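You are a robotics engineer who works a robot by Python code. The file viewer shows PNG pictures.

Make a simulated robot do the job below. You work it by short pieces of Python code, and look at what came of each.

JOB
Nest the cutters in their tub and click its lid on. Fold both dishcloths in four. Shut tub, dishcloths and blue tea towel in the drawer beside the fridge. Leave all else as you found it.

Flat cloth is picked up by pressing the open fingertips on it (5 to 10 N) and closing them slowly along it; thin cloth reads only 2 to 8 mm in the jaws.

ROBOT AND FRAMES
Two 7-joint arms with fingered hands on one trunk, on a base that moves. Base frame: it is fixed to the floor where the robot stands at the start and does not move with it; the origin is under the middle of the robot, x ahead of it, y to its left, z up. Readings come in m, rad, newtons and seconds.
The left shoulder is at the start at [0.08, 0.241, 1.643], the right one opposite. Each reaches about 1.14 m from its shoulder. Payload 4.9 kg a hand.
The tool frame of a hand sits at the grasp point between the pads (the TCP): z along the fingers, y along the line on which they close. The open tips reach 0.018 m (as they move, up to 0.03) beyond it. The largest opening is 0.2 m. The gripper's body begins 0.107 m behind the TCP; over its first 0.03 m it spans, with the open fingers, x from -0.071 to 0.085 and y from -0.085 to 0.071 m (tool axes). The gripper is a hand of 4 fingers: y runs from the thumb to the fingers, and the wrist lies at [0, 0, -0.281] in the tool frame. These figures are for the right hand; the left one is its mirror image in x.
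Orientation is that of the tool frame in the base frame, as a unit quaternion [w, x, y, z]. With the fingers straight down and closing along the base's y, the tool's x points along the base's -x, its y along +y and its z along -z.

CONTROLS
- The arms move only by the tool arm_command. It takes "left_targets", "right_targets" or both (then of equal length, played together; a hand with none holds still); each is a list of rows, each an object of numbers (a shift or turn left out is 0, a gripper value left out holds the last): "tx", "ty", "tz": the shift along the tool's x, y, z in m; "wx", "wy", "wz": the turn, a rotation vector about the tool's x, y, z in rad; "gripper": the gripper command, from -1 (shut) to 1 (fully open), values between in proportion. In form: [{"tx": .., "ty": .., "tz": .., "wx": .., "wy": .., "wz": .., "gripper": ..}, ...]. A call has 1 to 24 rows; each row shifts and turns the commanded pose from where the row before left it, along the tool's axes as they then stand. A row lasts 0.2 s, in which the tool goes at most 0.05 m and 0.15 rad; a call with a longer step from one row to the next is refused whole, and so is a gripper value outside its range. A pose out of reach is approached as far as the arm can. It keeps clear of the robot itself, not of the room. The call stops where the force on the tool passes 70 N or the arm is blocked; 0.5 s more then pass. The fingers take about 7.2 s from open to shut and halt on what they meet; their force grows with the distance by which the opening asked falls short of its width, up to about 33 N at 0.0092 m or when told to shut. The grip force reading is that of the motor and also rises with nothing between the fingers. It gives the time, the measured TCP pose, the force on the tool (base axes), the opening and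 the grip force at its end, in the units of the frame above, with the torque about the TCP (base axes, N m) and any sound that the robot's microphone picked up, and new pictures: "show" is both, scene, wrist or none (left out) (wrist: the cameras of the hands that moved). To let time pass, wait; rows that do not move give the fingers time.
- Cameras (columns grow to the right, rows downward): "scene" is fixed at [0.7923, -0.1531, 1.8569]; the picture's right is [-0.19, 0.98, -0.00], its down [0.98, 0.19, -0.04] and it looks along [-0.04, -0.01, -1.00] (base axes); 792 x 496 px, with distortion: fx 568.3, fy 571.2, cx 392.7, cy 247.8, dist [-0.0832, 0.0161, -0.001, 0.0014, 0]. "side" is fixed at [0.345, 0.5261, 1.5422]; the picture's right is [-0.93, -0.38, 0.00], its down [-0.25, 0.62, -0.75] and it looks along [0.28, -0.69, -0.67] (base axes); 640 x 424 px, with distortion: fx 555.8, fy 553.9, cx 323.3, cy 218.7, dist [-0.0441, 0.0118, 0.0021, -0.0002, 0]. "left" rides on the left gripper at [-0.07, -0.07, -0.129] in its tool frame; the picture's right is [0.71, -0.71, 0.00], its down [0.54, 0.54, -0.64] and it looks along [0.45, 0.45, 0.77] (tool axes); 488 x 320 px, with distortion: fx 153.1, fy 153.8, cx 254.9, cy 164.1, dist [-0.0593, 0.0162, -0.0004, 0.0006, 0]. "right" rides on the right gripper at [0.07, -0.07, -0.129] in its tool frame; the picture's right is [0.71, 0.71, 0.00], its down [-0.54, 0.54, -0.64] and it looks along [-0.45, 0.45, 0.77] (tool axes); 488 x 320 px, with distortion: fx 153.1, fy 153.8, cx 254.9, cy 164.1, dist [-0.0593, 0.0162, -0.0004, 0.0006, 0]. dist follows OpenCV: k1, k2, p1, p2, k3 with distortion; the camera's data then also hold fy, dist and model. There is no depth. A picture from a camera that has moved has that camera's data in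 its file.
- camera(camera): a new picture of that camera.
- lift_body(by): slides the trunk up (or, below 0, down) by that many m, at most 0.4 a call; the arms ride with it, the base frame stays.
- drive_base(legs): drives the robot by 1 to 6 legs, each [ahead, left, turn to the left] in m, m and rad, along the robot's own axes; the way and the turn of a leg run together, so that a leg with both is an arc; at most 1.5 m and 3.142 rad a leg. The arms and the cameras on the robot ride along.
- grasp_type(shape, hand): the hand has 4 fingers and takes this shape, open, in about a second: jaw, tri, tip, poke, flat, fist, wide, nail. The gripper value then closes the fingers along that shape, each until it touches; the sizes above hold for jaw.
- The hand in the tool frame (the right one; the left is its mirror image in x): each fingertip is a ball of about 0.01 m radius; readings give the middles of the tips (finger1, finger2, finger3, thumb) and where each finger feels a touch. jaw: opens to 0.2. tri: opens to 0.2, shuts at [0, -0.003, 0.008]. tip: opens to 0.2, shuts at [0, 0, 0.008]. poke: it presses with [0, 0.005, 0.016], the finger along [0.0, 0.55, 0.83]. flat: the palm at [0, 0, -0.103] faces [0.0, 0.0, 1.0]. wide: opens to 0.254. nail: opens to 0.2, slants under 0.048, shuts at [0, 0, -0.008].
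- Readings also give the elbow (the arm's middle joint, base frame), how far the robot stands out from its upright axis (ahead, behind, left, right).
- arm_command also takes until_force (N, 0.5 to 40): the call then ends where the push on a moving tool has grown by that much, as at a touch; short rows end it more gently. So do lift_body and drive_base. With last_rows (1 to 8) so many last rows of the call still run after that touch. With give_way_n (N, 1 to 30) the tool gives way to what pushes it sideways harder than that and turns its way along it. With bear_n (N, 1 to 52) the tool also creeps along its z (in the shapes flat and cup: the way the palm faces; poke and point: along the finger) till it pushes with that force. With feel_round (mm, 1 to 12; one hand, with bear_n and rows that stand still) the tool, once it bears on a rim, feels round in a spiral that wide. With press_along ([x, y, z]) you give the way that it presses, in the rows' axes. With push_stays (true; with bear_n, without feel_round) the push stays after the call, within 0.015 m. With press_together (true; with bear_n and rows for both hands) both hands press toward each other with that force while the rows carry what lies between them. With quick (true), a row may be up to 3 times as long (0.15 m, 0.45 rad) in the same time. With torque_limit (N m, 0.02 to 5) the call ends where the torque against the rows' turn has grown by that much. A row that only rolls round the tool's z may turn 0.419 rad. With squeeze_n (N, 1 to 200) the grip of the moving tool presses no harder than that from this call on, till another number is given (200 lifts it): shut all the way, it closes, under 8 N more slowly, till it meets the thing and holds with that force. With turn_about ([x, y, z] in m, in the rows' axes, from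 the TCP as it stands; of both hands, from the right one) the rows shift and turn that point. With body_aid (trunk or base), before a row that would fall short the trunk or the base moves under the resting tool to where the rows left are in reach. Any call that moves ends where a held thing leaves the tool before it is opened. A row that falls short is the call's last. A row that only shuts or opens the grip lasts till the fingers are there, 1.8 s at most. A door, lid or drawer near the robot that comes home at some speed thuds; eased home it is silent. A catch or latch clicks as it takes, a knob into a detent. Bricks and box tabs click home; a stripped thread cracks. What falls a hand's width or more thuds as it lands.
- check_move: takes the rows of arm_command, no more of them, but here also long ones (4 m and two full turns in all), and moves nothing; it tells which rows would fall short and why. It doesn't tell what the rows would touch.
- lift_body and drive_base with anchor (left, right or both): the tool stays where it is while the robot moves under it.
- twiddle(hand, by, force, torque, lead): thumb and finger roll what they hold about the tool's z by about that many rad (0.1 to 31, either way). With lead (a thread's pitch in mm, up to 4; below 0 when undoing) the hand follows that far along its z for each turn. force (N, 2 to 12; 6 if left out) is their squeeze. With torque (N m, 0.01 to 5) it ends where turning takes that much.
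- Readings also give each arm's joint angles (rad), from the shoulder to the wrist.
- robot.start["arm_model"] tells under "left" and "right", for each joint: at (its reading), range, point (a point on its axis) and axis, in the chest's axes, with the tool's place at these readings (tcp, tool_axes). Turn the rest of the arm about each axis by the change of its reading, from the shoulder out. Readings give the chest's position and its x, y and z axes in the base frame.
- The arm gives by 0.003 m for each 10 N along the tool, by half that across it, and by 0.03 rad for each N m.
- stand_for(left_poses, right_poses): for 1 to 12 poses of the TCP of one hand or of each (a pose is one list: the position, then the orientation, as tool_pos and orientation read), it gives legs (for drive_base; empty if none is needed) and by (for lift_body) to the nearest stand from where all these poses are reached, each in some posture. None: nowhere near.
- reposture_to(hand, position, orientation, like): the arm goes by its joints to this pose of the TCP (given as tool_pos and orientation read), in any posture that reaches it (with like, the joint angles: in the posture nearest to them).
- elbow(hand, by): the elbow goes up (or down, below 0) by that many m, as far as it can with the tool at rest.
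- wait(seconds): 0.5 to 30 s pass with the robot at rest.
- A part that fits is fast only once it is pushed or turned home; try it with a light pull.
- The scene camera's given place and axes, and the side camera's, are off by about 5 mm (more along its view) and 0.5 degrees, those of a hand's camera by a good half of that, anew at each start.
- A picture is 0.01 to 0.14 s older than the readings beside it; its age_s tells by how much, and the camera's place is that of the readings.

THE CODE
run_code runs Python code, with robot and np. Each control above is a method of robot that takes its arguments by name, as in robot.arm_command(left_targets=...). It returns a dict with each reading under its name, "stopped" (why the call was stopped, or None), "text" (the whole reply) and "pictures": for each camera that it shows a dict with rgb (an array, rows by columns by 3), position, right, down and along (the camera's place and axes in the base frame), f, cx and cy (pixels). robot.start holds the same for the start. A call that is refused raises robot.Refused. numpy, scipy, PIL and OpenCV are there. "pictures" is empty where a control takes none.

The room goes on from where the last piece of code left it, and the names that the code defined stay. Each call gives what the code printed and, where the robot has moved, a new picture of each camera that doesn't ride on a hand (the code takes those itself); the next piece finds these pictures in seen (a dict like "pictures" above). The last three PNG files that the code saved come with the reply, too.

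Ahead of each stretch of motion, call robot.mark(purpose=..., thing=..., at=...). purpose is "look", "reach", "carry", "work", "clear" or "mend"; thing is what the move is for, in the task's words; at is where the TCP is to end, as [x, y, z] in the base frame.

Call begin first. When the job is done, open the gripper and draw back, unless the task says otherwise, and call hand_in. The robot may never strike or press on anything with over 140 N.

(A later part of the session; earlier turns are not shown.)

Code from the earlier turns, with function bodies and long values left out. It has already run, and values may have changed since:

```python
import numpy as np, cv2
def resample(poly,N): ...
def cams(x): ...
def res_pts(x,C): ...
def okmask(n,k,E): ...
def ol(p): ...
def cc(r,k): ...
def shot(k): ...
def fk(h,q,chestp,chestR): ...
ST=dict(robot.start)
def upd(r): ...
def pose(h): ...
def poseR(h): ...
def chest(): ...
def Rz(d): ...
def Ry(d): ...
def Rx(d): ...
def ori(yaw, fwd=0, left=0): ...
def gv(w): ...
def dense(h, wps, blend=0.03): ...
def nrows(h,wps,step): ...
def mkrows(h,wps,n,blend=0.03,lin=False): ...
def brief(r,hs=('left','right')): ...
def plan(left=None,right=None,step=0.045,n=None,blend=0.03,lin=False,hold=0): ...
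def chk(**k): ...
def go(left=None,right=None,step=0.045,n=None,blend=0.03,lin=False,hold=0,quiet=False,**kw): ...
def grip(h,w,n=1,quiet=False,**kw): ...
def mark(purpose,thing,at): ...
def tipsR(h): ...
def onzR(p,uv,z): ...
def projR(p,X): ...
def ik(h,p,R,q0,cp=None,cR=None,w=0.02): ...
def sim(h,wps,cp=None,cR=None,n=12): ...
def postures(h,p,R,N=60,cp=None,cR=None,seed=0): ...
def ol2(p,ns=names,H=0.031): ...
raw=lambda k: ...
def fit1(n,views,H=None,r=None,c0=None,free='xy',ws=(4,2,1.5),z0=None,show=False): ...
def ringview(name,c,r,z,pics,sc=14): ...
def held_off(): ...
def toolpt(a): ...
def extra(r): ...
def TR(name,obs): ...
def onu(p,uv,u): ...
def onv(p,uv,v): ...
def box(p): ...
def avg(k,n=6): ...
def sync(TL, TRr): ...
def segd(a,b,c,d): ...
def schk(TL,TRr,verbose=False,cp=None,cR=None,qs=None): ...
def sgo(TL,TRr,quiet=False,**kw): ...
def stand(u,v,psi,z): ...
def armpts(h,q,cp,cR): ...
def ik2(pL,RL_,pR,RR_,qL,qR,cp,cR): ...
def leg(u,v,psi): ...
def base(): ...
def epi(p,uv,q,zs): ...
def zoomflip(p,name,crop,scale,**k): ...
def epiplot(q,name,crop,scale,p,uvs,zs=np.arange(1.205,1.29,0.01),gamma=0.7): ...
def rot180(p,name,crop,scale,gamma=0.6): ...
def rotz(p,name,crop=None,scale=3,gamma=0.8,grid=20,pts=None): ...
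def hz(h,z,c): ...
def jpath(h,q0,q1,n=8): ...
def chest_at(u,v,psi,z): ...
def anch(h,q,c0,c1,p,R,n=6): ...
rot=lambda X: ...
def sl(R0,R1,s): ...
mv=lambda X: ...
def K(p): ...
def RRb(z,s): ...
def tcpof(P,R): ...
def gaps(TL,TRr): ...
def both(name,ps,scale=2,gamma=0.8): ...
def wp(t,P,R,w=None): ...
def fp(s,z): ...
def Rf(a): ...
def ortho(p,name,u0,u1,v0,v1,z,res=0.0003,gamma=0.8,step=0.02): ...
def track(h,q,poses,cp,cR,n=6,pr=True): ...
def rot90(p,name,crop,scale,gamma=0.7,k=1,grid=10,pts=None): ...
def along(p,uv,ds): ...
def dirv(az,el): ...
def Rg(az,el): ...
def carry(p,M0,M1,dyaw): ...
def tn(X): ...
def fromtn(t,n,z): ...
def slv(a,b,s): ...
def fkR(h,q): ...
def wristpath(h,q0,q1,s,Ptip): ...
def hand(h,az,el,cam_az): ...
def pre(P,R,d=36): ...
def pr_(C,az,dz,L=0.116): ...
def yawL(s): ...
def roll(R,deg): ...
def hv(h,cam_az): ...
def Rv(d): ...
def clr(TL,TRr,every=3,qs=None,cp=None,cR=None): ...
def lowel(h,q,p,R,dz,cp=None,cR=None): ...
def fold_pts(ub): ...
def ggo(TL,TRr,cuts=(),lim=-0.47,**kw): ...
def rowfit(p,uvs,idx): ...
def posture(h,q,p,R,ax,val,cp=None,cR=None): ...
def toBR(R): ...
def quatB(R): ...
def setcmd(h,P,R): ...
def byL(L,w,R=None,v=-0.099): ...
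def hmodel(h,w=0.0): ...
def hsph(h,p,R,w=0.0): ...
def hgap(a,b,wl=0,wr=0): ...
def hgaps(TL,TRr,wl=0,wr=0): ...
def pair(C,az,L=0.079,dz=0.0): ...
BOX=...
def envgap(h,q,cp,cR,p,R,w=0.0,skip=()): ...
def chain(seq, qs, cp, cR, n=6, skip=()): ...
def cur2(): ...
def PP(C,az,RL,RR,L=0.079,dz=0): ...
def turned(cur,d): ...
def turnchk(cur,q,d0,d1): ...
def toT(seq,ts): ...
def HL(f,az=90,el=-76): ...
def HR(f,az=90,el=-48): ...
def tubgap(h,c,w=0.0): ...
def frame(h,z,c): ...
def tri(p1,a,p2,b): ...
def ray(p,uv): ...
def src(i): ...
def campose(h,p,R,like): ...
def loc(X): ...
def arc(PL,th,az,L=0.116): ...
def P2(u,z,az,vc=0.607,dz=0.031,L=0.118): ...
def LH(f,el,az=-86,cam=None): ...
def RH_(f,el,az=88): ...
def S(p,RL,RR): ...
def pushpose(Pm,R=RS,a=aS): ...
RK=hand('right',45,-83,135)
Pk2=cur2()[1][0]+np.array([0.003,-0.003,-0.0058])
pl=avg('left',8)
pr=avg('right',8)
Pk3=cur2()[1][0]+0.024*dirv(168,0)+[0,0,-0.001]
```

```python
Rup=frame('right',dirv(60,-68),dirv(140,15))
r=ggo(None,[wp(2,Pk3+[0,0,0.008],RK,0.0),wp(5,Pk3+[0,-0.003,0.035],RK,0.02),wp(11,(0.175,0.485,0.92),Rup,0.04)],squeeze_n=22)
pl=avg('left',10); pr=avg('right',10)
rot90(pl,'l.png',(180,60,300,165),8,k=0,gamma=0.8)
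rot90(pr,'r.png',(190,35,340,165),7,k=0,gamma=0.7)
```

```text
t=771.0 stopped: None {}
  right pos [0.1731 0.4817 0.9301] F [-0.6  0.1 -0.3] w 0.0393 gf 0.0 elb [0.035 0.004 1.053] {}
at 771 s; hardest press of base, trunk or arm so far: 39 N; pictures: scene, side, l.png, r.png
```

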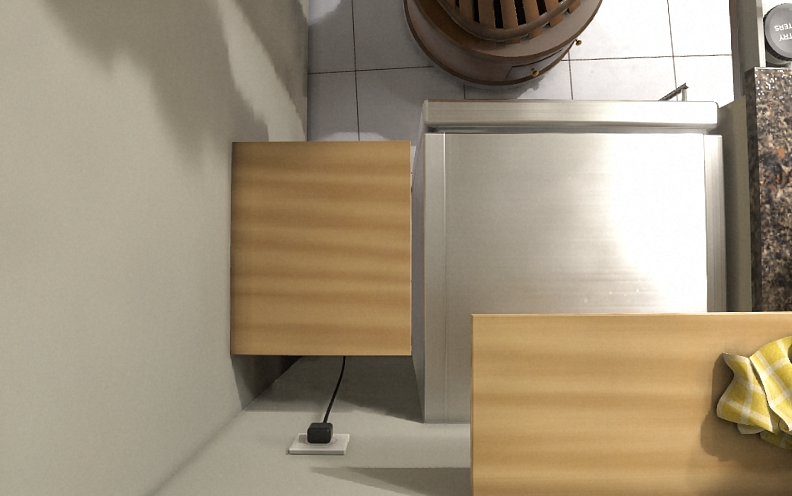

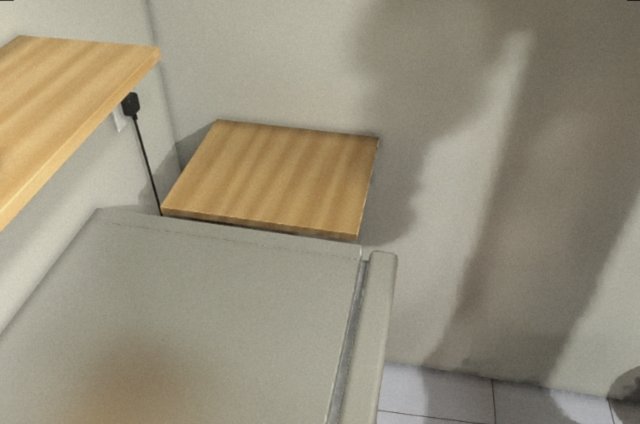

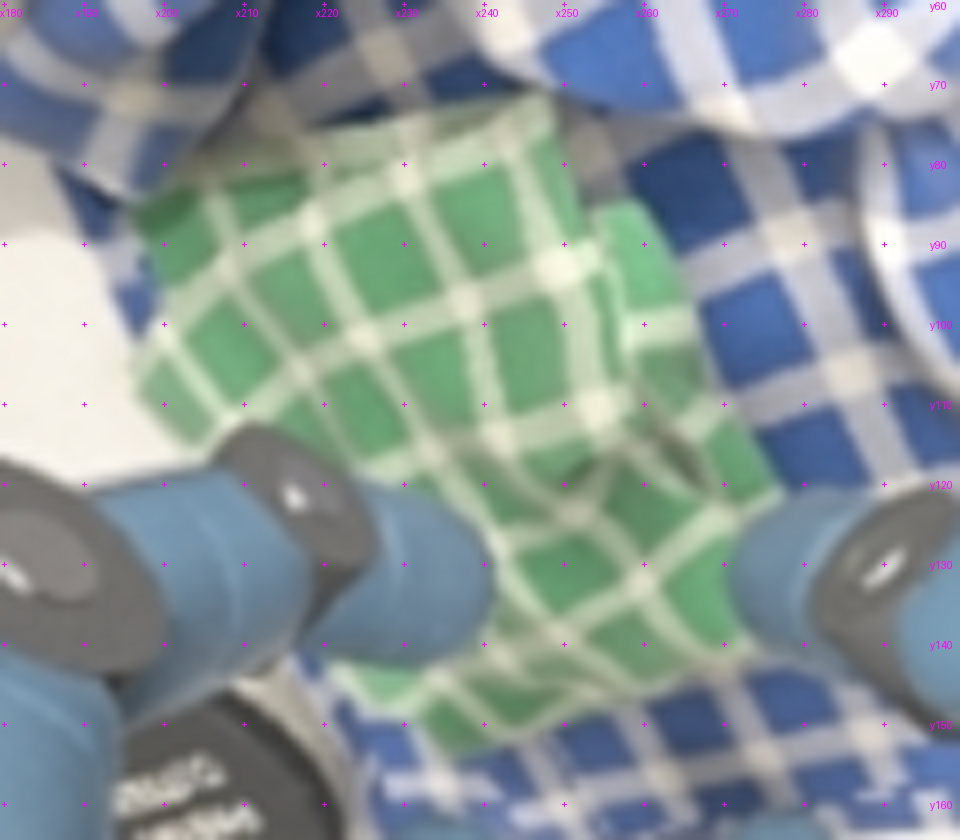

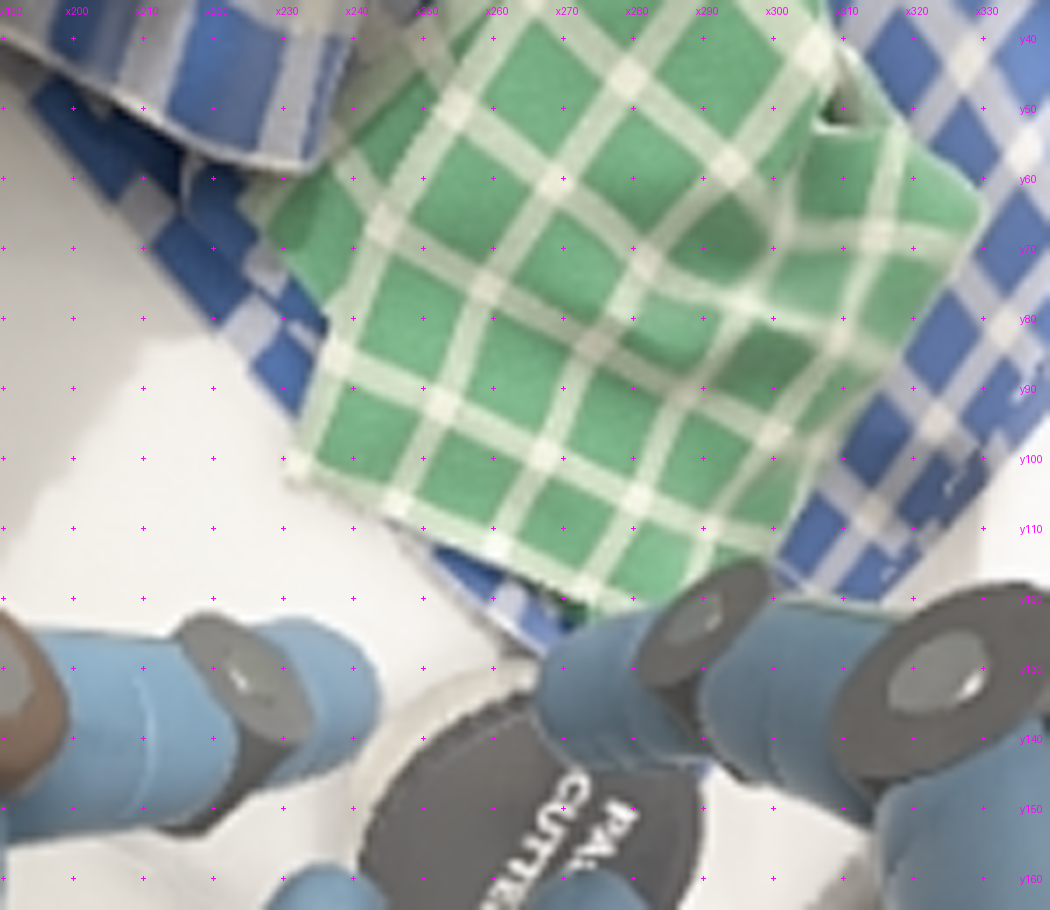

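```python
for n,a,b in (('A',(195.5,107),(230,104)),('D',(195,84),(223,63)),('k1c1',(209,111),(252.5,93)),('k3c1',(225,101.5),(268.5,61)),('k4c4',(259.5,132.5),(315.5,68)),('k3c4',(250,139),(310,83)),('k4c2',(241.5,114),(294,58))):
    print(n,tri(pl,a,pr,b))
for n,uv,z in (('top crease corner',(249,71),0.785),('bot crease',(258,85),0.785),('tube far',(277,121),0.78),('far crease side',(272,141),0.795),('far mid',(260,145),0.79),('far open inner',(237,154),0.785),('far open outer',(228,149),0.795)): print(n,np.round(onzR(pl,uv,z),3))
print(ST['right_joint angles'],ST['left_joint angles'],base())
```

```text
A (array([0.1715, 0.5053, 0.7668]), 0.0003)
D (array([0.1239, 0.5458, 0.7772]), 0.0077)
k1c1 (array([0.1848, 0.5461, 0.7807]), 0.003)
k3c1 (array([0.1707, 0.5989, 0.7881]), 0.0006)
k4c4 (array([0.2378, 0.6517, 0.804 ]), 0.0001)
k3c4 (array([0.2477, 0.6284, 0.8073]), 0.0)
k4c2 (array([0.1954, 0.6297, 0.8021]), 0.0004)
top crease corner [0.136 0.663 0.785]
bot crease [0.16  0.67  0.785]
tube far [0.233 0.683 0.78 ]
far crease side [0.267 0.667 0.795]
far mid [0.277 0.635 0.79 ]
far open inner [0.301 0.563 0.785]
far open outer [0.276 0.554 0.795]
[-1.353, 0.218, 0.583, 1.834, -0.244, -1.642, 1.309] [1.035, 1.122, -1.674, 1.41, 1.449, -1.456, -1.346] (array([-0.1338,  0.0242]), np.float64(35.46608751859796), 1.4817)
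at 771 s; hardest press of base, trunk or arm so far: 39 N; pictures: none, as the robot has not moved
```

```python
ps=avg('scene',12)
rot90(ps,'s.png',(690,315,792,460),7,k=0,gamma=0.9)
for n,uv,z in (('corner',(722,352),1.21),('a',(716,410),1.22),('b',(739,432),1.21),('c',(735,376),1.24),('d',(750,358),1.24),('e',(790,337),1.22),('f',(760,437),1.21)): print(n,np.round(onzR(ps,uv,z),3))
print(np.round(ori(-45,50),2)); print(np.array(robot.start['arm_model']['right']['range']).round(2).tolist())
```

```text
corner [0.845 0.08  1.21 ]
a [0.91  0.067 1.22 ]
b [0.939 0.1   1.21 ]
c [0.868 0.077 1.24 ]
d [0.848 0.095 1.24 ]
e [0.828 0.157 1.22 ]
f [0.945 0.126 1.21 ]
[[-0.45  0.45  0.77]
 [ 0.71  0.71  0.  ]
 [-0.54  0.54 -0.64]]
[[-1.87, 1.87], [-1.15, 2.16], [-2.57, 2.57], [0.03, 2.57], [-2.86, 2.86], [-2.01, 2.01], [-3.0, 3.0]]
at 771 s; hardest press of base, trunk or arm so far: 39 N; pictures: s.png
```

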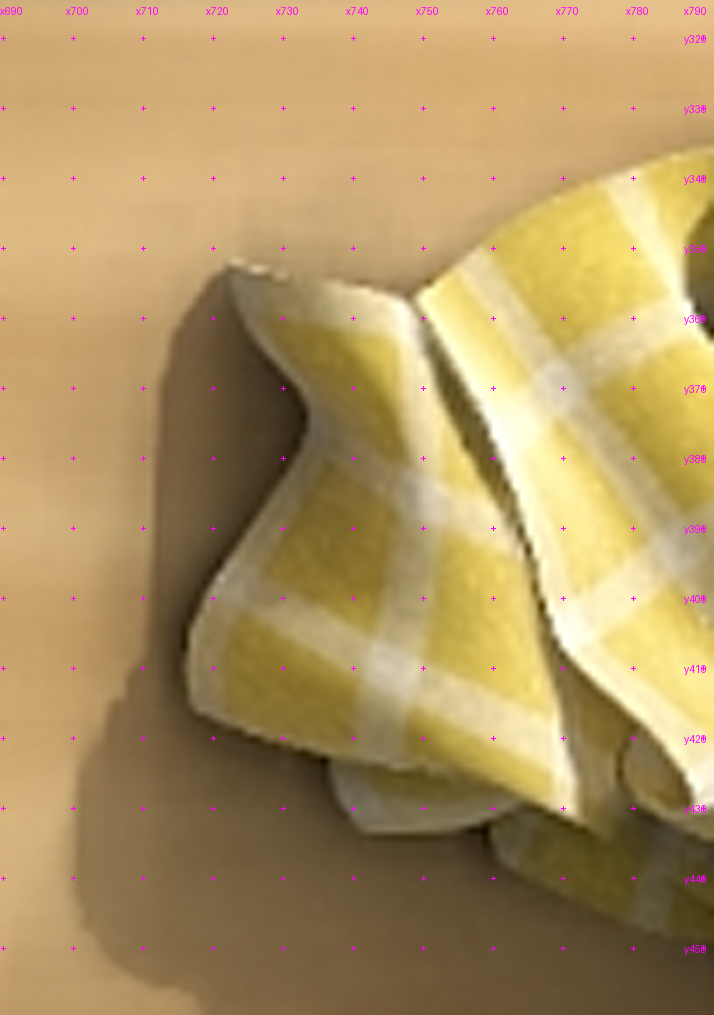

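```python
qs={h:np.array(ST[h+'_joint angles']) for h in ('left','right')}
cp,cR=chest()
c0=cur2()
for camdir,nm in ((dirv(110,0),'left side'),(dirv(110,45),'45')):
    RRs=frame('right',dirv(20,-35),camdir)
    RLs_=frame('left',dirv(-28,-18),dirv(-118,0))
    seq=[c0,((np.array([0.25,0.62,1.03]),sl(c0[0][1],RLs_,0.3)),(np.array([0.33,0.30,1.06]),sl(c0[1][1],RRs,0.35))),
        ((np.array([0.38,0.42,1.14]),sl(c0[0][1],RLs_,0.7)),(np.array([0.58,0.10,1.21]),sl(c0[1][1],RRs,0.8))),
        ((np.array([0.56,0.24,1.25]),RLs_),(np.array([0.755,0.04,1.285]),RRs))]
    print(nm); q1=chain(seq,qs,cp,cR)
```

```text
left side
[0.18 0.59 0.92] hg 0.134 | l [ 1.   1.1 -1.7  1.4  1.4 -1.5 -1.3] e0.00 el[-0.2   0.68  1.28] (0.081, 'dside2') | r [-1.3  0.2  0.6  1.8 -0.2 -1.6  1.3] e0.00 el[0.03 0.01 1.05] (0.094, 'dside')
[0.29 0.46 1.04] hg 0.152 | l [ 1.1  1.1 -1.5  1.5  1.7 -1.5 -0.9] e0.00 el[-0.22  0.67  1.27] (0.102, 'dside2') | r [-1.2 -0.   0.7  2.4 -0.2 -1.8  1.2] e0.00 el[ 0.08 -0.09  1.04] (0.099, 'dside')
[0.48 0.26 1.17] hg 0.262 | l [ 1.   0.9 -1.5  1.9  1.5 -1.1 -0.1] e0.00 el[-0.2   0.62  1.19] (0.121, 'mixer') | r [-0.7  0.3  1.   2.5 -0.1 -1.8  0.5] e0.00 el[0.14 0.03 1.07] (0.177, 'counter')
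[0.66 0.14 1.27] hg 0.142 | l [ 0.4  0.7 -1.2  1.9  0.8 -0.8  0.8] e0.00 el[-0.03  0.52  1.16] (0.059, 'mixer') | r [-0.3  0.7  0.9  2.2 -0.1 -1.7  0.2] e0.00 el[0.28 0.1  1.15] (0.075, 'shelf')
45
[0.18 0.59 0.92] hg 0.134 | l [ 1.   1.1 -1.7  1.4  1.4 -1.5 -1.3] e0.00 el[-0.2   0.68  1.28] (0.081, 'dside2') | r [-1.3  0.2  0.6  1.8 -0.2 -1.6  1.3] e0.00 el[0.03 0.01 1.05] (0.094, 'dside')
[0.29 0.46 1.04] hg 0.153 | l [ 1.1  1.1 -1.5  1.5  1.7 -1.5 -0.9] e0.00 el[-0.22  0.67  1.27] (0.102, 'dside2') | r [-1.2 -0.1  0.7  2.4 -0.2 -1.8  1.4] e0.00 el[ 0.09 -0.11  1.03] (0.099, 'dside')
[0.48 0.26 1.17] hg 0.271 | l [ 1.   0.9 -1.5  1.9  1.5 -1.1 -0.1] e0.00 el[-0.2   0.62  1.19] (0.121, 'mixer') | r [-0.7  0.3  1.   2.5 -0.  -1.8  1. ] e0.00 el[0.14 0.03 1.06] (0.178, 'counter')
[0.66 0.14 1.27] hg 0.180 | l [ 0.4  0.7 -1.2  1.9  0.8 -0.8  0.8] e0.00 el[-0.03  0.52  1.16] (0.059, 'mixer') | r [-0.3  0.7  0.9  2.2 -0.1 -1.7  0.9] e0.00 el[0.28 0.11 1.16] (0.075, 'shelf')
at 771 s; hardest press of base, trunk or arm so far: 39 N; pictures: none, as the robot has not moved
```

```python
import inspect
p=robot.camera(camera='scene')['pictures']['scene']
p2=robot.camera(camera='side')['pictures']['side']
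from PIL import Image
Image.fromarray(p['rgb']).resize((1584,992),Image.LANCZOS).save('s1.png')
Image.fromarray(p2['rgb']).resize((1280,848),Image.LANCZOS).save('s2.png')
```

```text
at 771 s; hardest press of base, trunk or arm so far: 39 N; pictures: s1.png, s2.png
```

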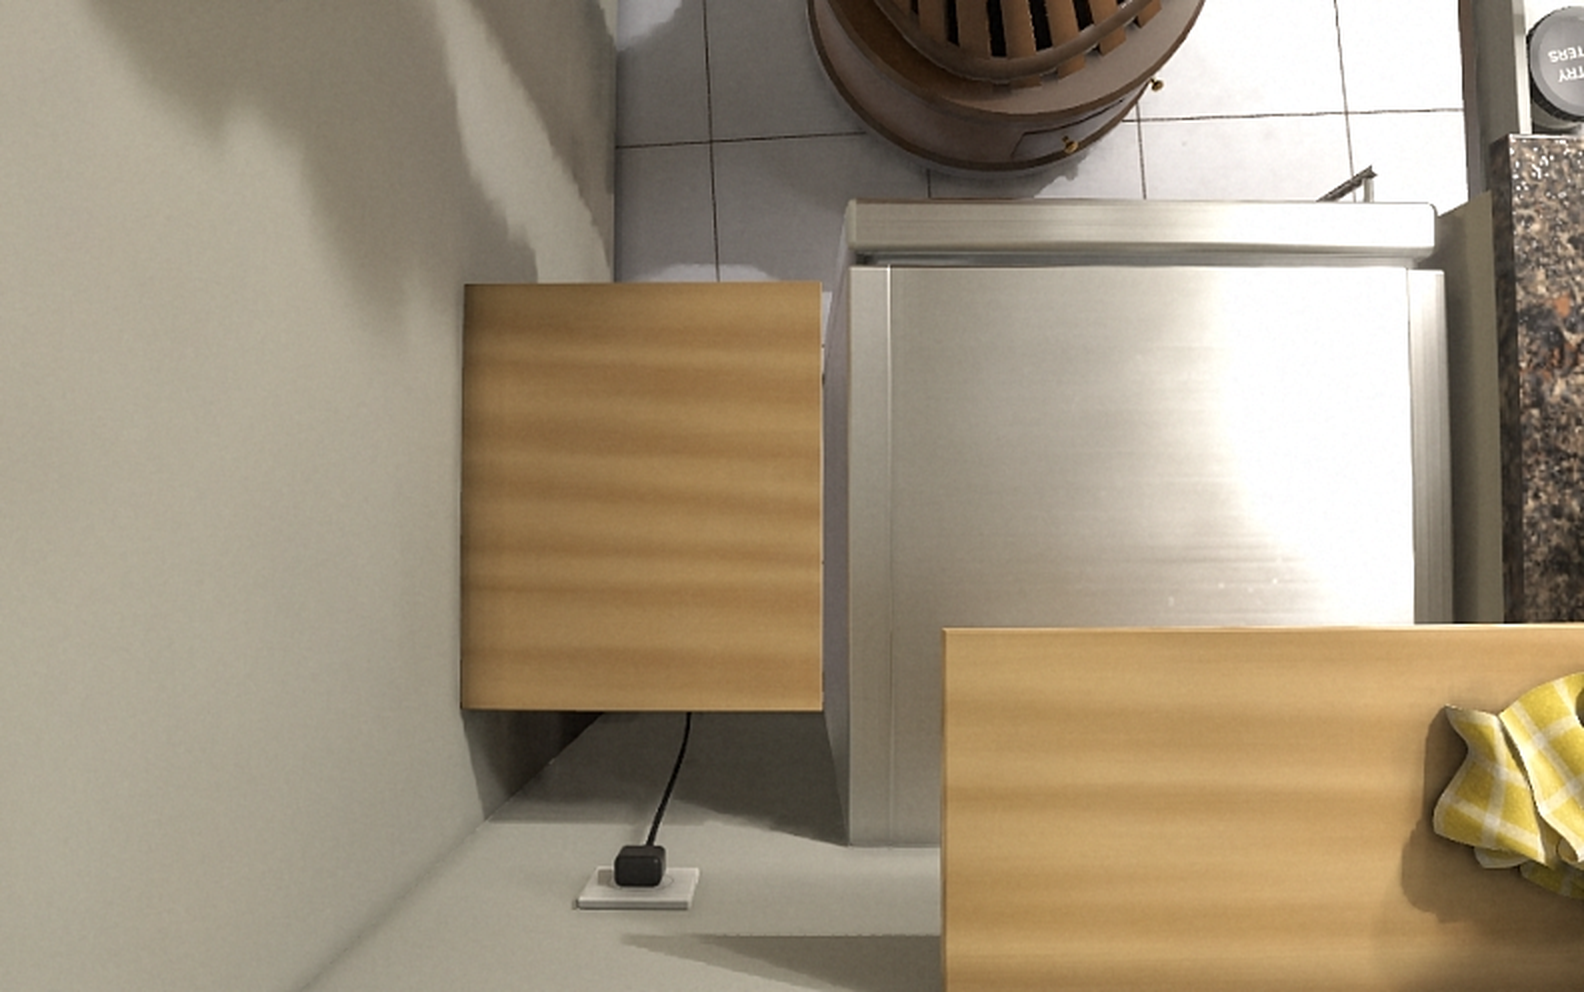

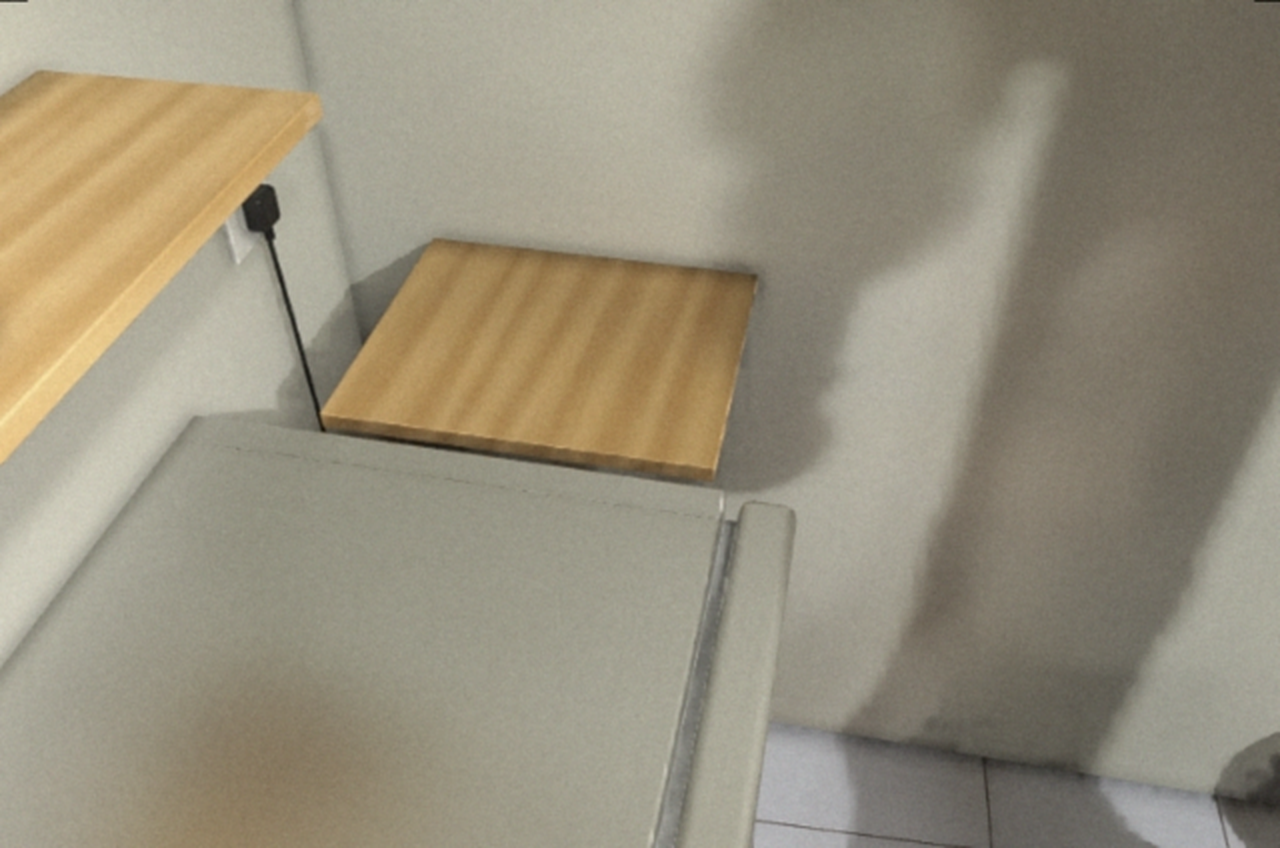

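```python
import linecache,sys
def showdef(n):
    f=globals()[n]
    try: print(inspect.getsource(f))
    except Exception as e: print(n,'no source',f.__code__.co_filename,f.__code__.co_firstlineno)
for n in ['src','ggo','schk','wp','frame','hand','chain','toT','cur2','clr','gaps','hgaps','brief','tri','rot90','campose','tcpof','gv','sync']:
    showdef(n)
print(seq)
```

```text
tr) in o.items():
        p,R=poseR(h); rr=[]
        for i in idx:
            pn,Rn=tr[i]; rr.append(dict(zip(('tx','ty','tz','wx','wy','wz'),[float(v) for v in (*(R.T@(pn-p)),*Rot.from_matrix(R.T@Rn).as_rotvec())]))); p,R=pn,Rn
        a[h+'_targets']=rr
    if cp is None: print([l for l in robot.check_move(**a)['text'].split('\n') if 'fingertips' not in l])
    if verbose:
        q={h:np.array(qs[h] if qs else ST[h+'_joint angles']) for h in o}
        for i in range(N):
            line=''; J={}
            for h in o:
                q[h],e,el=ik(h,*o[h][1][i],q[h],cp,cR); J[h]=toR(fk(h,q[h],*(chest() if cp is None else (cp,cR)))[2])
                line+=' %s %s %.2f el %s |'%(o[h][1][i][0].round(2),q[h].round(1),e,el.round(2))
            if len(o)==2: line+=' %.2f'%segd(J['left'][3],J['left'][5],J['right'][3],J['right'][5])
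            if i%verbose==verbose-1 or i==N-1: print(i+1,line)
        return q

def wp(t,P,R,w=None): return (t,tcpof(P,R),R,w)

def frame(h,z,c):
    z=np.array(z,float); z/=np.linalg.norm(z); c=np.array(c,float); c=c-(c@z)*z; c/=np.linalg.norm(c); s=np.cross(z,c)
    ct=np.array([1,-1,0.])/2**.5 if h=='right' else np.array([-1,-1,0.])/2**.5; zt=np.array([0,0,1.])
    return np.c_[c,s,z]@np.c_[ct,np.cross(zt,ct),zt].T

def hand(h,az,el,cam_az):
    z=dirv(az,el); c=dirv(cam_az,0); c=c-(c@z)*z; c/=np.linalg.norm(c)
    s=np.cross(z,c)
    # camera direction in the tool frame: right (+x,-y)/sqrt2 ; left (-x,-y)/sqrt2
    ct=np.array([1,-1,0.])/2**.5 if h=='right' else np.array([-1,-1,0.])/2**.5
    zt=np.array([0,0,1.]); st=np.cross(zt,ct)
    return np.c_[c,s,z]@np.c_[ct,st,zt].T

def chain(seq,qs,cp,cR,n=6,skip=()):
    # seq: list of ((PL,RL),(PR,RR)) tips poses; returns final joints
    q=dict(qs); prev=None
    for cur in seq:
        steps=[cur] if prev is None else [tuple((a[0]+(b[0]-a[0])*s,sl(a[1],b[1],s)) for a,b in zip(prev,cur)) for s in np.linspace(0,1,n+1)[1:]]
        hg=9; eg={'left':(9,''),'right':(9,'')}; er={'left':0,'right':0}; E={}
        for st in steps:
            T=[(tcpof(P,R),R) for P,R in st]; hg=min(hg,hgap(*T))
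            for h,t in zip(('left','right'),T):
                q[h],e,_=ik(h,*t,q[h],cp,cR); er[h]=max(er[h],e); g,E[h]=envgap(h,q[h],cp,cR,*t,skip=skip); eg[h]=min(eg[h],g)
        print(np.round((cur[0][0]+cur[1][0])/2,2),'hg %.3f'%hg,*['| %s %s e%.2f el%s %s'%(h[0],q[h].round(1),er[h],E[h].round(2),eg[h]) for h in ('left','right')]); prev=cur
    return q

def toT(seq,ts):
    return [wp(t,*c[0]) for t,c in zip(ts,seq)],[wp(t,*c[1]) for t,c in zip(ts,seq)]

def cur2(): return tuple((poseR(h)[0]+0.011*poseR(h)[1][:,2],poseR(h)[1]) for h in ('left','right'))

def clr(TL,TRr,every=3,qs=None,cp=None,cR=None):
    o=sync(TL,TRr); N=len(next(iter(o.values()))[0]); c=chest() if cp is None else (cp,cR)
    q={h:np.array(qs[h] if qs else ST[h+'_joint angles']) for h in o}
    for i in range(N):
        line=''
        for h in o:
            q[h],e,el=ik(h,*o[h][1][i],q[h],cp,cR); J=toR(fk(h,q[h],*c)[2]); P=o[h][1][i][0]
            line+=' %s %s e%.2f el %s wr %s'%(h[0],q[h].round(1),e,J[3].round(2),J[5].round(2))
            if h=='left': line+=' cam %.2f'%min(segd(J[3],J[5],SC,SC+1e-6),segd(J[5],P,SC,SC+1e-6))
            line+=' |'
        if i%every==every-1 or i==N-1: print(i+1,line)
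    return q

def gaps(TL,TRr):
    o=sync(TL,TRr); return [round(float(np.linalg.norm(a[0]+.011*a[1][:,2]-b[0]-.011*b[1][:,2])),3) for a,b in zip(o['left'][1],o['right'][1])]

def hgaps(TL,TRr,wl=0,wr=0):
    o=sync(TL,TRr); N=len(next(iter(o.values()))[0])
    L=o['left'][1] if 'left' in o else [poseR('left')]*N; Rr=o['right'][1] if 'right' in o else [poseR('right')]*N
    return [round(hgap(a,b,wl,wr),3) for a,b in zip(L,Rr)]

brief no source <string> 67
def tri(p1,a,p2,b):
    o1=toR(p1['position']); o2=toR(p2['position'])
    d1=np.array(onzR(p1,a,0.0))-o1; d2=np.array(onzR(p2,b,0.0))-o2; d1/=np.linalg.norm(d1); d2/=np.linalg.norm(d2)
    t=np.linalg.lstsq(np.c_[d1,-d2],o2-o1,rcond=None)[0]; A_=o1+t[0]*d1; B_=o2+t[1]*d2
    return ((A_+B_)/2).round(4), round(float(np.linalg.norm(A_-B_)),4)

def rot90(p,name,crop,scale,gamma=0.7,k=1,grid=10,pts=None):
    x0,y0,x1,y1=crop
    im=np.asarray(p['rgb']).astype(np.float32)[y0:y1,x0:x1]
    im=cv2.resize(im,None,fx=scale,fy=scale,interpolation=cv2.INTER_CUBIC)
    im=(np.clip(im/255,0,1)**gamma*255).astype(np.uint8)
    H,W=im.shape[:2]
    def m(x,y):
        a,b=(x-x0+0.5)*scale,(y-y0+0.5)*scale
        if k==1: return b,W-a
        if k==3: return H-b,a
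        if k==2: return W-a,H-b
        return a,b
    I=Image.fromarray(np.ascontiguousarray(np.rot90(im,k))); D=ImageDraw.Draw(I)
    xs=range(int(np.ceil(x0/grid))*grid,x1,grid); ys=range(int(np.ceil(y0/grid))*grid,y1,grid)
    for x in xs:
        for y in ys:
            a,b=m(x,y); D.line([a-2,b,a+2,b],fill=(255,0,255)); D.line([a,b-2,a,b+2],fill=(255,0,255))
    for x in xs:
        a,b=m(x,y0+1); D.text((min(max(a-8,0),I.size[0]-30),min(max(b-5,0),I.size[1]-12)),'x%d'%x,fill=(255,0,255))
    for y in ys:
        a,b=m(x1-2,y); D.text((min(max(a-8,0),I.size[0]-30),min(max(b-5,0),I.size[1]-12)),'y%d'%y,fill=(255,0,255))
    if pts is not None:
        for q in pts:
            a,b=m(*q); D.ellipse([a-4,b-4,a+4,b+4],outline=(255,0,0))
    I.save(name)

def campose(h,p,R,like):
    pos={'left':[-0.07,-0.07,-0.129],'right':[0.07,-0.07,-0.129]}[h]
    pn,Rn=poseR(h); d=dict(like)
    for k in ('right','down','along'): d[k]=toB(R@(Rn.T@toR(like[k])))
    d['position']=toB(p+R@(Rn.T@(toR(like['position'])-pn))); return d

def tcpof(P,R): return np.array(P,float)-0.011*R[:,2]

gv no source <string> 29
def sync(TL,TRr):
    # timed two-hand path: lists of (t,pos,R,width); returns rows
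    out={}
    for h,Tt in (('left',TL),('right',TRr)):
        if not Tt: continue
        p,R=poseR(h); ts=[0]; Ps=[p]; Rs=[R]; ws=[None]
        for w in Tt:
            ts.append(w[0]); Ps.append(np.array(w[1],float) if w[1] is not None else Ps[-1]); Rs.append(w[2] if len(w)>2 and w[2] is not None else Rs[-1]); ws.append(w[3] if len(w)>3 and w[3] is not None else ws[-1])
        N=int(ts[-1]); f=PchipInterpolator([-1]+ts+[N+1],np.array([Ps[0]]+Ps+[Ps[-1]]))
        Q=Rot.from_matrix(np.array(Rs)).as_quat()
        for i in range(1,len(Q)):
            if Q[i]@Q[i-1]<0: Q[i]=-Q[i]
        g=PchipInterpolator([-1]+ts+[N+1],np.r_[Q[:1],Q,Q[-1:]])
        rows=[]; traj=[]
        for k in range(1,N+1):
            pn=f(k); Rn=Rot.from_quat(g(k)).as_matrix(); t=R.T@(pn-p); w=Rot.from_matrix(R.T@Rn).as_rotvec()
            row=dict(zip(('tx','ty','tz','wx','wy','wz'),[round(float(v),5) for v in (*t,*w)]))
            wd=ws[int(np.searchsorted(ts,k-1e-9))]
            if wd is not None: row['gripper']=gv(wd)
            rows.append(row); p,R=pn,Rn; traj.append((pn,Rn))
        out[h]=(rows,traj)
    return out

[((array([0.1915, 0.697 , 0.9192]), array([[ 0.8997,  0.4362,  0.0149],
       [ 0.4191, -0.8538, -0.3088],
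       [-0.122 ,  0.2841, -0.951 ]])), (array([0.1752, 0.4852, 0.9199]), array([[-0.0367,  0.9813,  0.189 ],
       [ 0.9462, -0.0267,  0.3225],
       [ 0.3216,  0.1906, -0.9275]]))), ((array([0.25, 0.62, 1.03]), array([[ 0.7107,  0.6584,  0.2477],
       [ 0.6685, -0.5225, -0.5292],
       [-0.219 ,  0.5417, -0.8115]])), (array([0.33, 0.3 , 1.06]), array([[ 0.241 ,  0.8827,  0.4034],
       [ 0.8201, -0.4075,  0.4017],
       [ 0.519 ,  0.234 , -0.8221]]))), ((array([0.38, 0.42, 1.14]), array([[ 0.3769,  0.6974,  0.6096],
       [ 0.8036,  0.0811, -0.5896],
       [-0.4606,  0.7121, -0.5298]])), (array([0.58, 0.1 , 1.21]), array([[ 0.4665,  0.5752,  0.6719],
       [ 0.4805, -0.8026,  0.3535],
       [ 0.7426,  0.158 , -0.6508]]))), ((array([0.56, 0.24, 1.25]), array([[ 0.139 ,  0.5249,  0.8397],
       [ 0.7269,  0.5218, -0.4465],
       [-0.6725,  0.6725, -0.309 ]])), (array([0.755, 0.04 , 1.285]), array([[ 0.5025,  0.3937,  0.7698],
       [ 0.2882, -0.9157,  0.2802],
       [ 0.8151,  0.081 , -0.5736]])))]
at 771 s; hardest press of base, trunk or arm so far: 39 N; pictures: none, as the robot has not moved
```

```python
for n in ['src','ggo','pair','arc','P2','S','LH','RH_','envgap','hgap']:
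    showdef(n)
print(BOX)
ps=avg('scene',8)
rot90(ps,'y1.png',(690,310,792,470),8,gamma=1.0,k=2)
```

```text
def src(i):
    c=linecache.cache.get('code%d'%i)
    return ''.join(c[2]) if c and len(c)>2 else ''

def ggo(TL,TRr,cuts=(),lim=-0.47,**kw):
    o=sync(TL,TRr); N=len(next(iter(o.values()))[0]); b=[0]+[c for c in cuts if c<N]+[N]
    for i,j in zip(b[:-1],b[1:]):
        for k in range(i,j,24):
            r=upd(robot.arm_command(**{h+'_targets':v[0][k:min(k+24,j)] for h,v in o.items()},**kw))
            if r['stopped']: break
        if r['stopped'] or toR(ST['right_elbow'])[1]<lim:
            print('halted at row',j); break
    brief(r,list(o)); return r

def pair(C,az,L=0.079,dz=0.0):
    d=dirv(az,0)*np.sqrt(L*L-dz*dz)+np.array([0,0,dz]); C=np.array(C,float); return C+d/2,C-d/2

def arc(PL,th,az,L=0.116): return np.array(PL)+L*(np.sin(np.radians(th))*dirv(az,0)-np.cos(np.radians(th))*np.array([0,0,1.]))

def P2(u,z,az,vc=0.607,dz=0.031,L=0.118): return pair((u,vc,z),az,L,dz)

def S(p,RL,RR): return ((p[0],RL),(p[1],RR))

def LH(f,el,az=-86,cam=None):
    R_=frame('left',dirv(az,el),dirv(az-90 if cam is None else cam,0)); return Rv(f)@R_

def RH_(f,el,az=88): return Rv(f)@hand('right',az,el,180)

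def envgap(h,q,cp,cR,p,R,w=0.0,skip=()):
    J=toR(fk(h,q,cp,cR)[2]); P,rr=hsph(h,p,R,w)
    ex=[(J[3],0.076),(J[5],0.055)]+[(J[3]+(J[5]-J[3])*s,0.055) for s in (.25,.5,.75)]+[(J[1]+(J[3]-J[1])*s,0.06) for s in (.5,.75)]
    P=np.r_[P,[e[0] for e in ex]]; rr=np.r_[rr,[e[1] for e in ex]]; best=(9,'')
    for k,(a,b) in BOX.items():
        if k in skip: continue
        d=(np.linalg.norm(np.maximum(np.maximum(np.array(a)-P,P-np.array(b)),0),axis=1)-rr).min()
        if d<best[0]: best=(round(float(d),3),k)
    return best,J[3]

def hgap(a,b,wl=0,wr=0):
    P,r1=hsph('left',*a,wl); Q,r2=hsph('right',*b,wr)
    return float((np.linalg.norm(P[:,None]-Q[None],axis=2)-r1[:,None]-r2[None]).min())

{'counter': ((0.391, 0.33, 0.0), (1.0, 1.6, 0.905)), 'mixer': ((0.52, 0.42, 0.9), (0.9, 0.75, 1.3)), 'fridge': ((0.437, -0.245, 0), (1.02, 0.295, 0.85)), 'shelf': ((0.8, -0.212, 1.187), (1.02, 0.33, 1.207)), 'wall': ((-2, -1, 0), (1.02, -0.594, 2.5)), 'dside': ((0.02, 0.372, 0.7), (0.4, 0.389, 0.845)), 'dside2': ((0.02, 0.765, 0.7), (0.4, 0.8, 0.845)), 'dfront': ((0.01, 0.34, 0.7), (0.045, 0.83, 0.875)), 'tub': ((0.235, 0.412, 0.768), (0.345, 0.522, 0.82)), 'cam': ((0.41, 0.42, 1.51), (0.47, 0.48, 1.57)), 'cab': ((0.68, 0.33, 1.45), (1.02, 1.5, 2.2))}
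at 771 s; hardest press of base, trunk or arm so far: 39 N; pictures: y1.png
```

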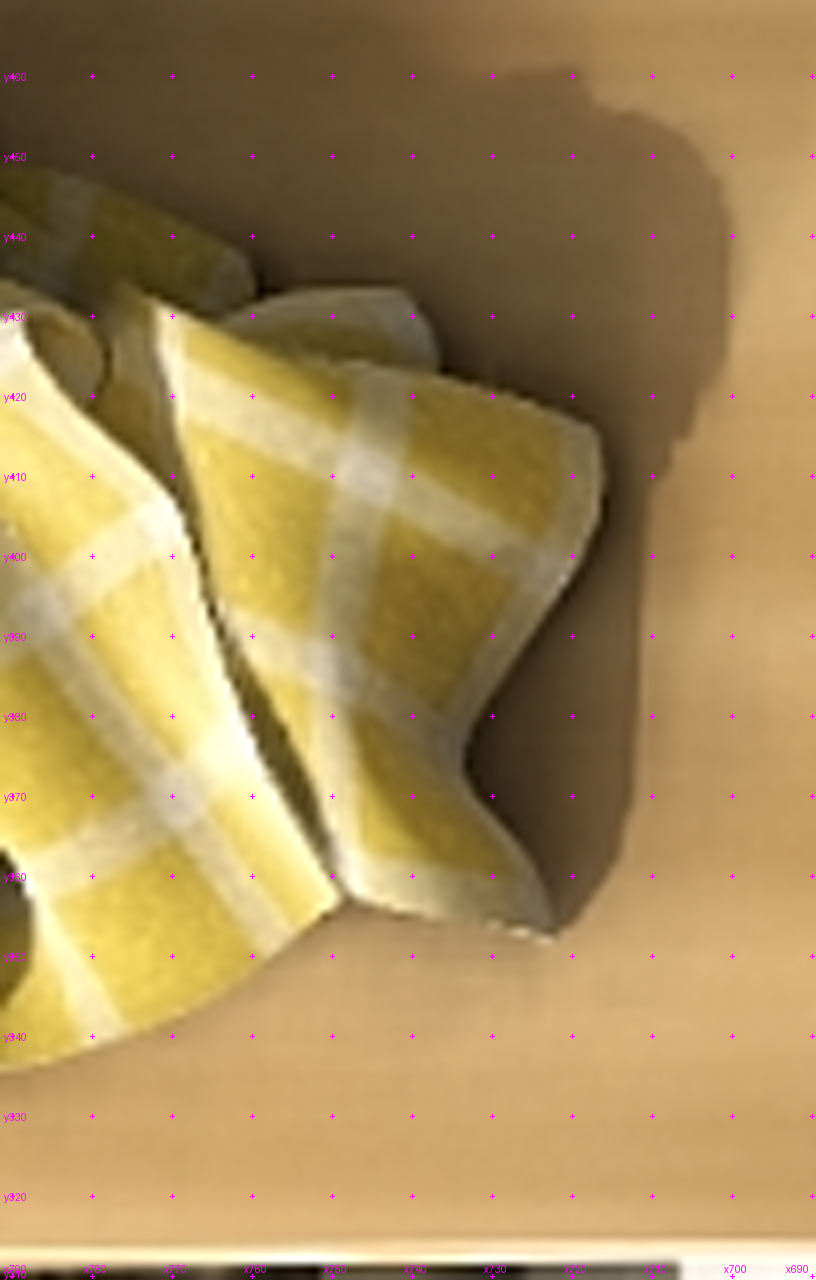

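```python
TL,TRr=toT(seq[1:],[8,16,24])
TL=[(t,p,R,0.055) for t,p,R,_ in TL]; TRr=[(t,p,R,0.05) for t,p,R,_ in TRr]
o=sync(TL,TRr)
for h in o:
    rows=o[h][0]; print(h,max(np.linalg.norm([r['tx'],r['ty'],r['tz']]) for r in rows),max(np.linalg.norm([r['wx'],r['wy'],r['wz']]) for r in rows))
schk(TL,TRr,verbose=4)
print(hgaps(TL,TRr,0.055,0.05))
```

```text
left 0.045701682682369585 0.08678864729905635
right 0.04901366136088998 0.07766213363023192
left 24 max step 0.046 0.087
right 24 max step 0.049 0.078
min hand gap 0.256
['right hand would fall short: row 13 (row 13: joint 4 at its end (1 is at the shoulder); short by 0.048 m and 0.07 rad; another posture of the arm reaches the last pose; with body_aid the robot looks for a place from which the rows are in reach)']
4  [0.21 0.68 0.97] [ 1.   1.1 -1.6  1.4  1.5 -1.5 -1.2] 0.00 el [-0.21  0.68  1.28] | [0.23 0.41 0.98] [-1.3  0.1  0.6  2.1 -0.2 -1.7  1.4] 0.00 el [ 0.06 -0.04  1.04] | 0.45
8  [0.25 0.63 1.04] [ 1.1  1.1 -1.5  1.5  1.7 -1.5 -0.9] 0.00 el [-0.22  0.67  1.27] | [0.33 0.3  1.07] [-1.2 -0.1  0.7  2.4 -0.2 -1.8  1.4] 0.00 el [ 0.09 -0.11  1.03] | 0.58
12  [0.3  0.54 1.09] [ 1.1  1.  -1.5  1.7  1.7 -1.3 -0.6] 0.00 el [-0.23  0.65  1.23] | [0.45 0.18 1.15] [-1.  -0.   0.9  2.6 -0.  -1.8  1.3] 0.00 el [ 0.1  -0.11  1.04] | 0.65
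16  [0.37 0.43 1.15] [ 1.   0.9 -1.5  1.9  1.5 -1.1 -0.1] 0.00 el [-0.2   0.62  1.19] | [0.57 0.1  1.22] [-0.7  0.3  1.1  2.5 -0.  -1.8  1. ] 0.00 el [0.14 0.03 1.07] | 0.59
20  [0.48 0.31 1.21] [ 0.7  0.8 -1.3  2.   1.1 -0.9  0.5] 0.00 el [-0.1   0.57  1.17] | [0.69 0.06 1.27] [-0.4  0.6  1.   2.3 -0.1 -1.8  0.9] 0.00 el [0.23 0.09 1.13] | 0.41
24  [0.55 0.24 1.25] [ 0.4  0.7 -1.2  1.9  0.8 -0.8  0.8] 0.00 el [-0.03  0.52  1.16] | [0.75 0.04 1.29] [-0.3  0.7  0.9  2.2 -0.1 -1.7  0.9] 0.00 el [0.28 0.11 1.16] | 0.31
[0.113, 0.122, 0.138, 0.158, 0.181, 0.205, 0.229, 0.249, 0.267, 0.278, 0.285, 0.288, 0.289, 0.288, 0.285, 0.277, 0.265, 0.248, 0.229, 0.21, 0.192, 0.175, 0.163, 0.158]
at 771 s; hardest press of base, trunk or arm so far: 39 N; pictures: scene, side
```

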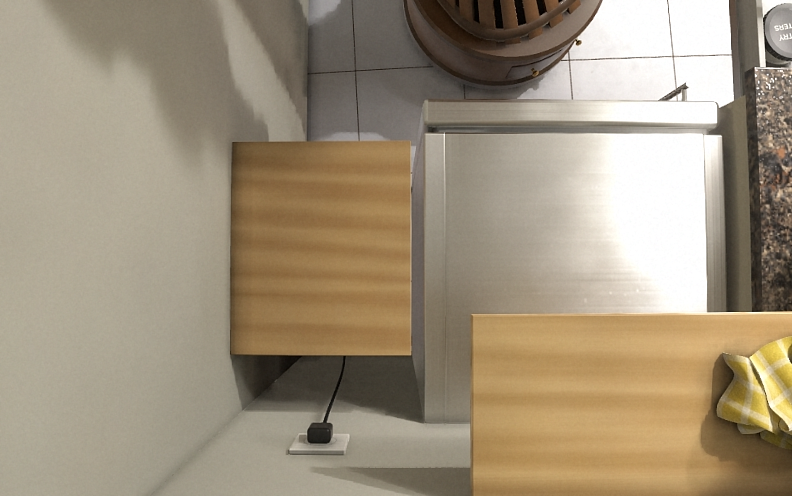

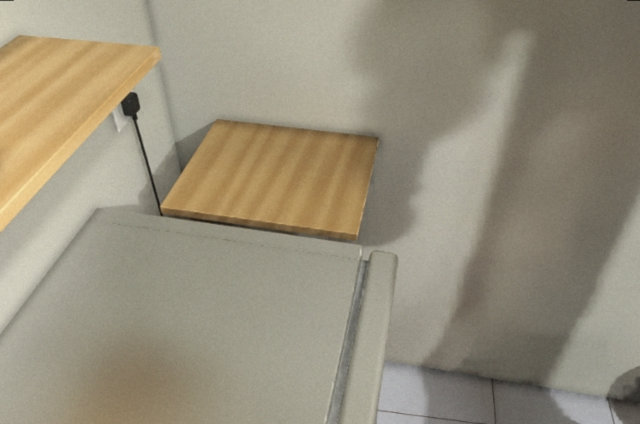

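```python
seq[1]=(seq[1][0],(np.array([0.39,0.30,1.02]),seq[1][1][1]))
seq[2]=(seq[2][0],(np.array([0.63,0.12,1.17]),seq[2][1][1]))
TL,TRr=toT(seq[1:],[9,17,24])
TL=[(t,p,R,0.055) for t,p,R,_ in TL]; TRr=[(t,p,R,0.05) for t,p,R,_ in TRr]
schk(TL,TRr,verbose=3)
chain(seq,{h:np.array(ST[h+'_joint angles']) for h in ('left','right')},*chest())
```

```text
left 24 max step 0.052 0.091
right 24 max step 0.045 0.077
min hand gap 0.255
['every row is in reach']
3  [0.2  0.69 0.95] [ 1.   1.1 -1.6  1.4  1.5 -1.5 -1.3] 0.00 el [-0.21  0.68  1.28] | [0.21 0.45 0.95] [-1.3  0.1  0.6  1.9 -0.2 -1.7  1.3] 0.00 el [ 0.05 -0.02  1.05] | 0.41
6  [0.22 0.66 0.99] [ 1.   1.1 -1.6  1.5  1.6 -1.5 -1.1] 0.00 el [-0.22  0.67  1.28] | [0.3  0.37 0.98] [-1.3  0.   0.7  2.1 -0.2 -1.7  1.4] 0.00 el [ 0.08 -0.08  1.04] | 0.51
9  [0.25 0.63 1.04] [ 1.1  1.1 -1.5  1.5  1.7 -1.5 -0.9] 0.00 el [-0.22  0.67  1.27] | [0.39 0.3  1.03] [-1.2 -0.1  0.8  2.3 -0.1 -1.7  1.3] 0.00 el [ 0.09 -0.12  1.03] | 0.60
12  [0.28 0.57 1.08] [ 1.1  1.  -1.5  1.7  1.7 -1.4 -0.7] 0.00 el [-0.23  0.66  1.24] | [0.48 0.22 1.08] [-1.  -0.   0.9  2.4 -0.  -1.6  1.3] 0.00 el [ 0.1  -0.11  1.04] | 0.64
15  [0.34 0.48 1.12] [ 1.1  0.9 -1.5  1.8  1.6 -1.2 -0.4] 0.00 el [-0.22  0.63  1.21] | [0.57 0.15 1.14] [-0.8  0.2  1.1  2.4  0.  -1.6  1.1] 0.00 el [ 0.11 -0.03  1.04] | 0.64
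18  [0.4  0.4  1.16] [ 1.   0.8 -1.4  2.   1.4 -1.   0. ] 0.00 el [-0.18  0.61  1.18] | [0.65 0.1  1.2 ] [-0.6  0.4  1.   2.3 -0.  -1.7  1. ] 0.00 el [0.16 0.05 1.08] | 0.54
21  [0.5  0.3  1.22] [ 0.7  0.8 -1.3  2.   1.  -0.9  0.5] 0.00 el [-0.09  0.56  1.16] | [0.71 0.06 1.26] [-0.4  0.6  1.   2.2 -0.1 -1.7  0.9] 0.00 el [0.24 0.1  1.13] | 0.39
24  [0.55 0.24 1.25] [ 0.4  0.7 -1.2  1.9  0.8 -0.8  0.8] 0.00 el [-0.03  0.52  1.16] | [0.75 0.04 1.29] [-0.3  0.7  0.9  2.2 -0.2 -1.7  0.9] 0.00 el [0.28 0.11 1.16] | 0.31
[0.18 0.59 0.92] hg 0.134 | l [ 1.   1.1 -1.7  1.4  1.4 -1.5 -1.3] e0.00 el[-0.2   0.68  1.28] (0.081, 'dside2') | r [-1.3  0.2  0.6  1.8 -0.2 -1.6  1.3] e0.00 el[0.03 0.01 1.05] (0.094, 'dside')
[0.32 0.46 1.02] hg 0.151 | l [ 1.1  1.1 -1.5  1.5  1.7 -1.5 -0.9] e0.00 el[-0.22  0.67  1.27] (0.102, 'dside2') | r [-1.2 -0.1  0.8  2.3 -0.1 -1.7  1.3] e0.00 el[ 0.09 -0.12  1.03] (0.09, 'counter')
[0.5  0.27 1.15] hg 0.263 | l [ 1.   0.9 -1.5  1.9  1.5 -1.1 -0.1] e0.00 el[-0.2   0.62  1.19] (0.121, 'mixer') | r [-0.7  0.3  1.1  2.3 -0.  -1.7  1. ] e0.00 el[0.14 0.03 1.07] (0.137, 'counter')
[0.66 0.14 1.27] hg 0.180 | l [ 0.4  0.7 -1.2  1.9  0.8 -0.8  0.8] e0.00 el[-0.03  0.52  1.16] (0.059, 'mixer') | r [-0.3  0.7  0.9  2.2 -0.1 -1.7  0.9] e0.00 el[0.28 0.11 1.16] (0.075, 'shelf')
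at 771 s; hardest press of base, trunk or arm so far: 39 N; pictures: scene, side
```

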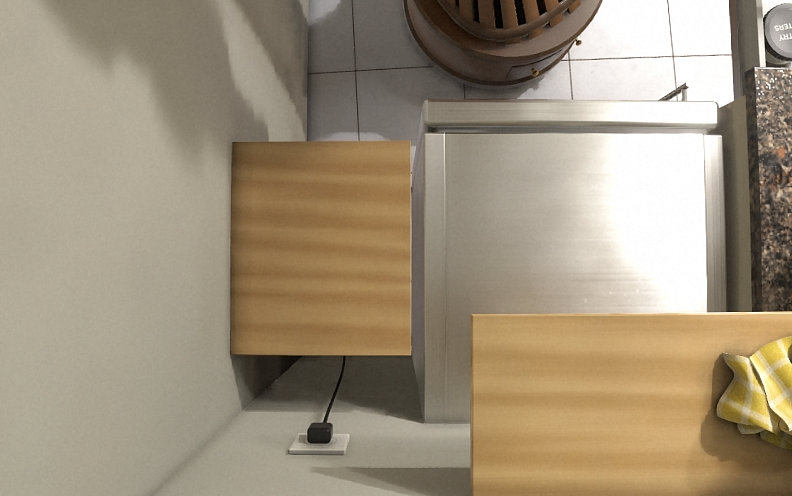

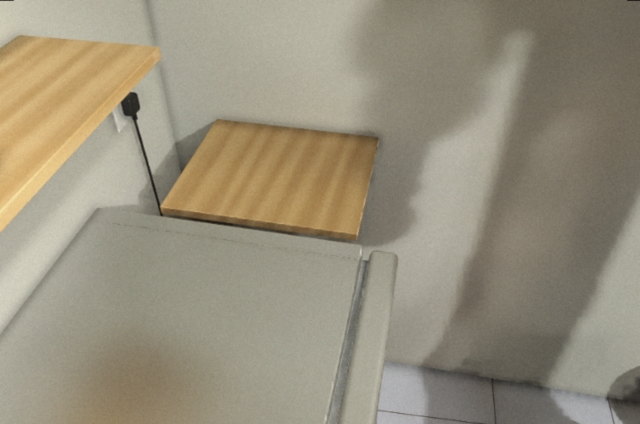

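```python
TL,TRr=toT(seq[1:],[9,17,25])
TL=[(t,p,R,0.055) for t,p,R,_ in TL]; TRr=[(t,p,R,0.05) for t,p,R,_ in TRr]
mark('reach','yellow dishcloth',TRr[-1][1])
r=ggo(TL,TRr,cuts=(13,))
pr=avg('right',6); pl=avg('left',6)
rot90(pr,'r.png',(0,0,488,320),3,gamma=0.8,k=0,grid=20)
rot90(pl,'l.png',(0,0,488,320),3,gamma=0.8,k=0,grid=20)
```

```text
t=777.7 stopped: None {}
  left pos [0.5485 0.2445 1.2552] F [ 0.9  0.6 -0.4] w 0.0557 gf 0.1 elb [-0.03   0.527  1.164] {}
  right pos [0.7491 0.0364 1.2879] F [-1.4  0.6  0.4] w 0.0492 gf 0.1 elb [0.276 0.113 1.163] {}
at 778 s; hardest press of base, trunk or arm so far: 39 N; pictures: scene, side, r.png, l.png
```

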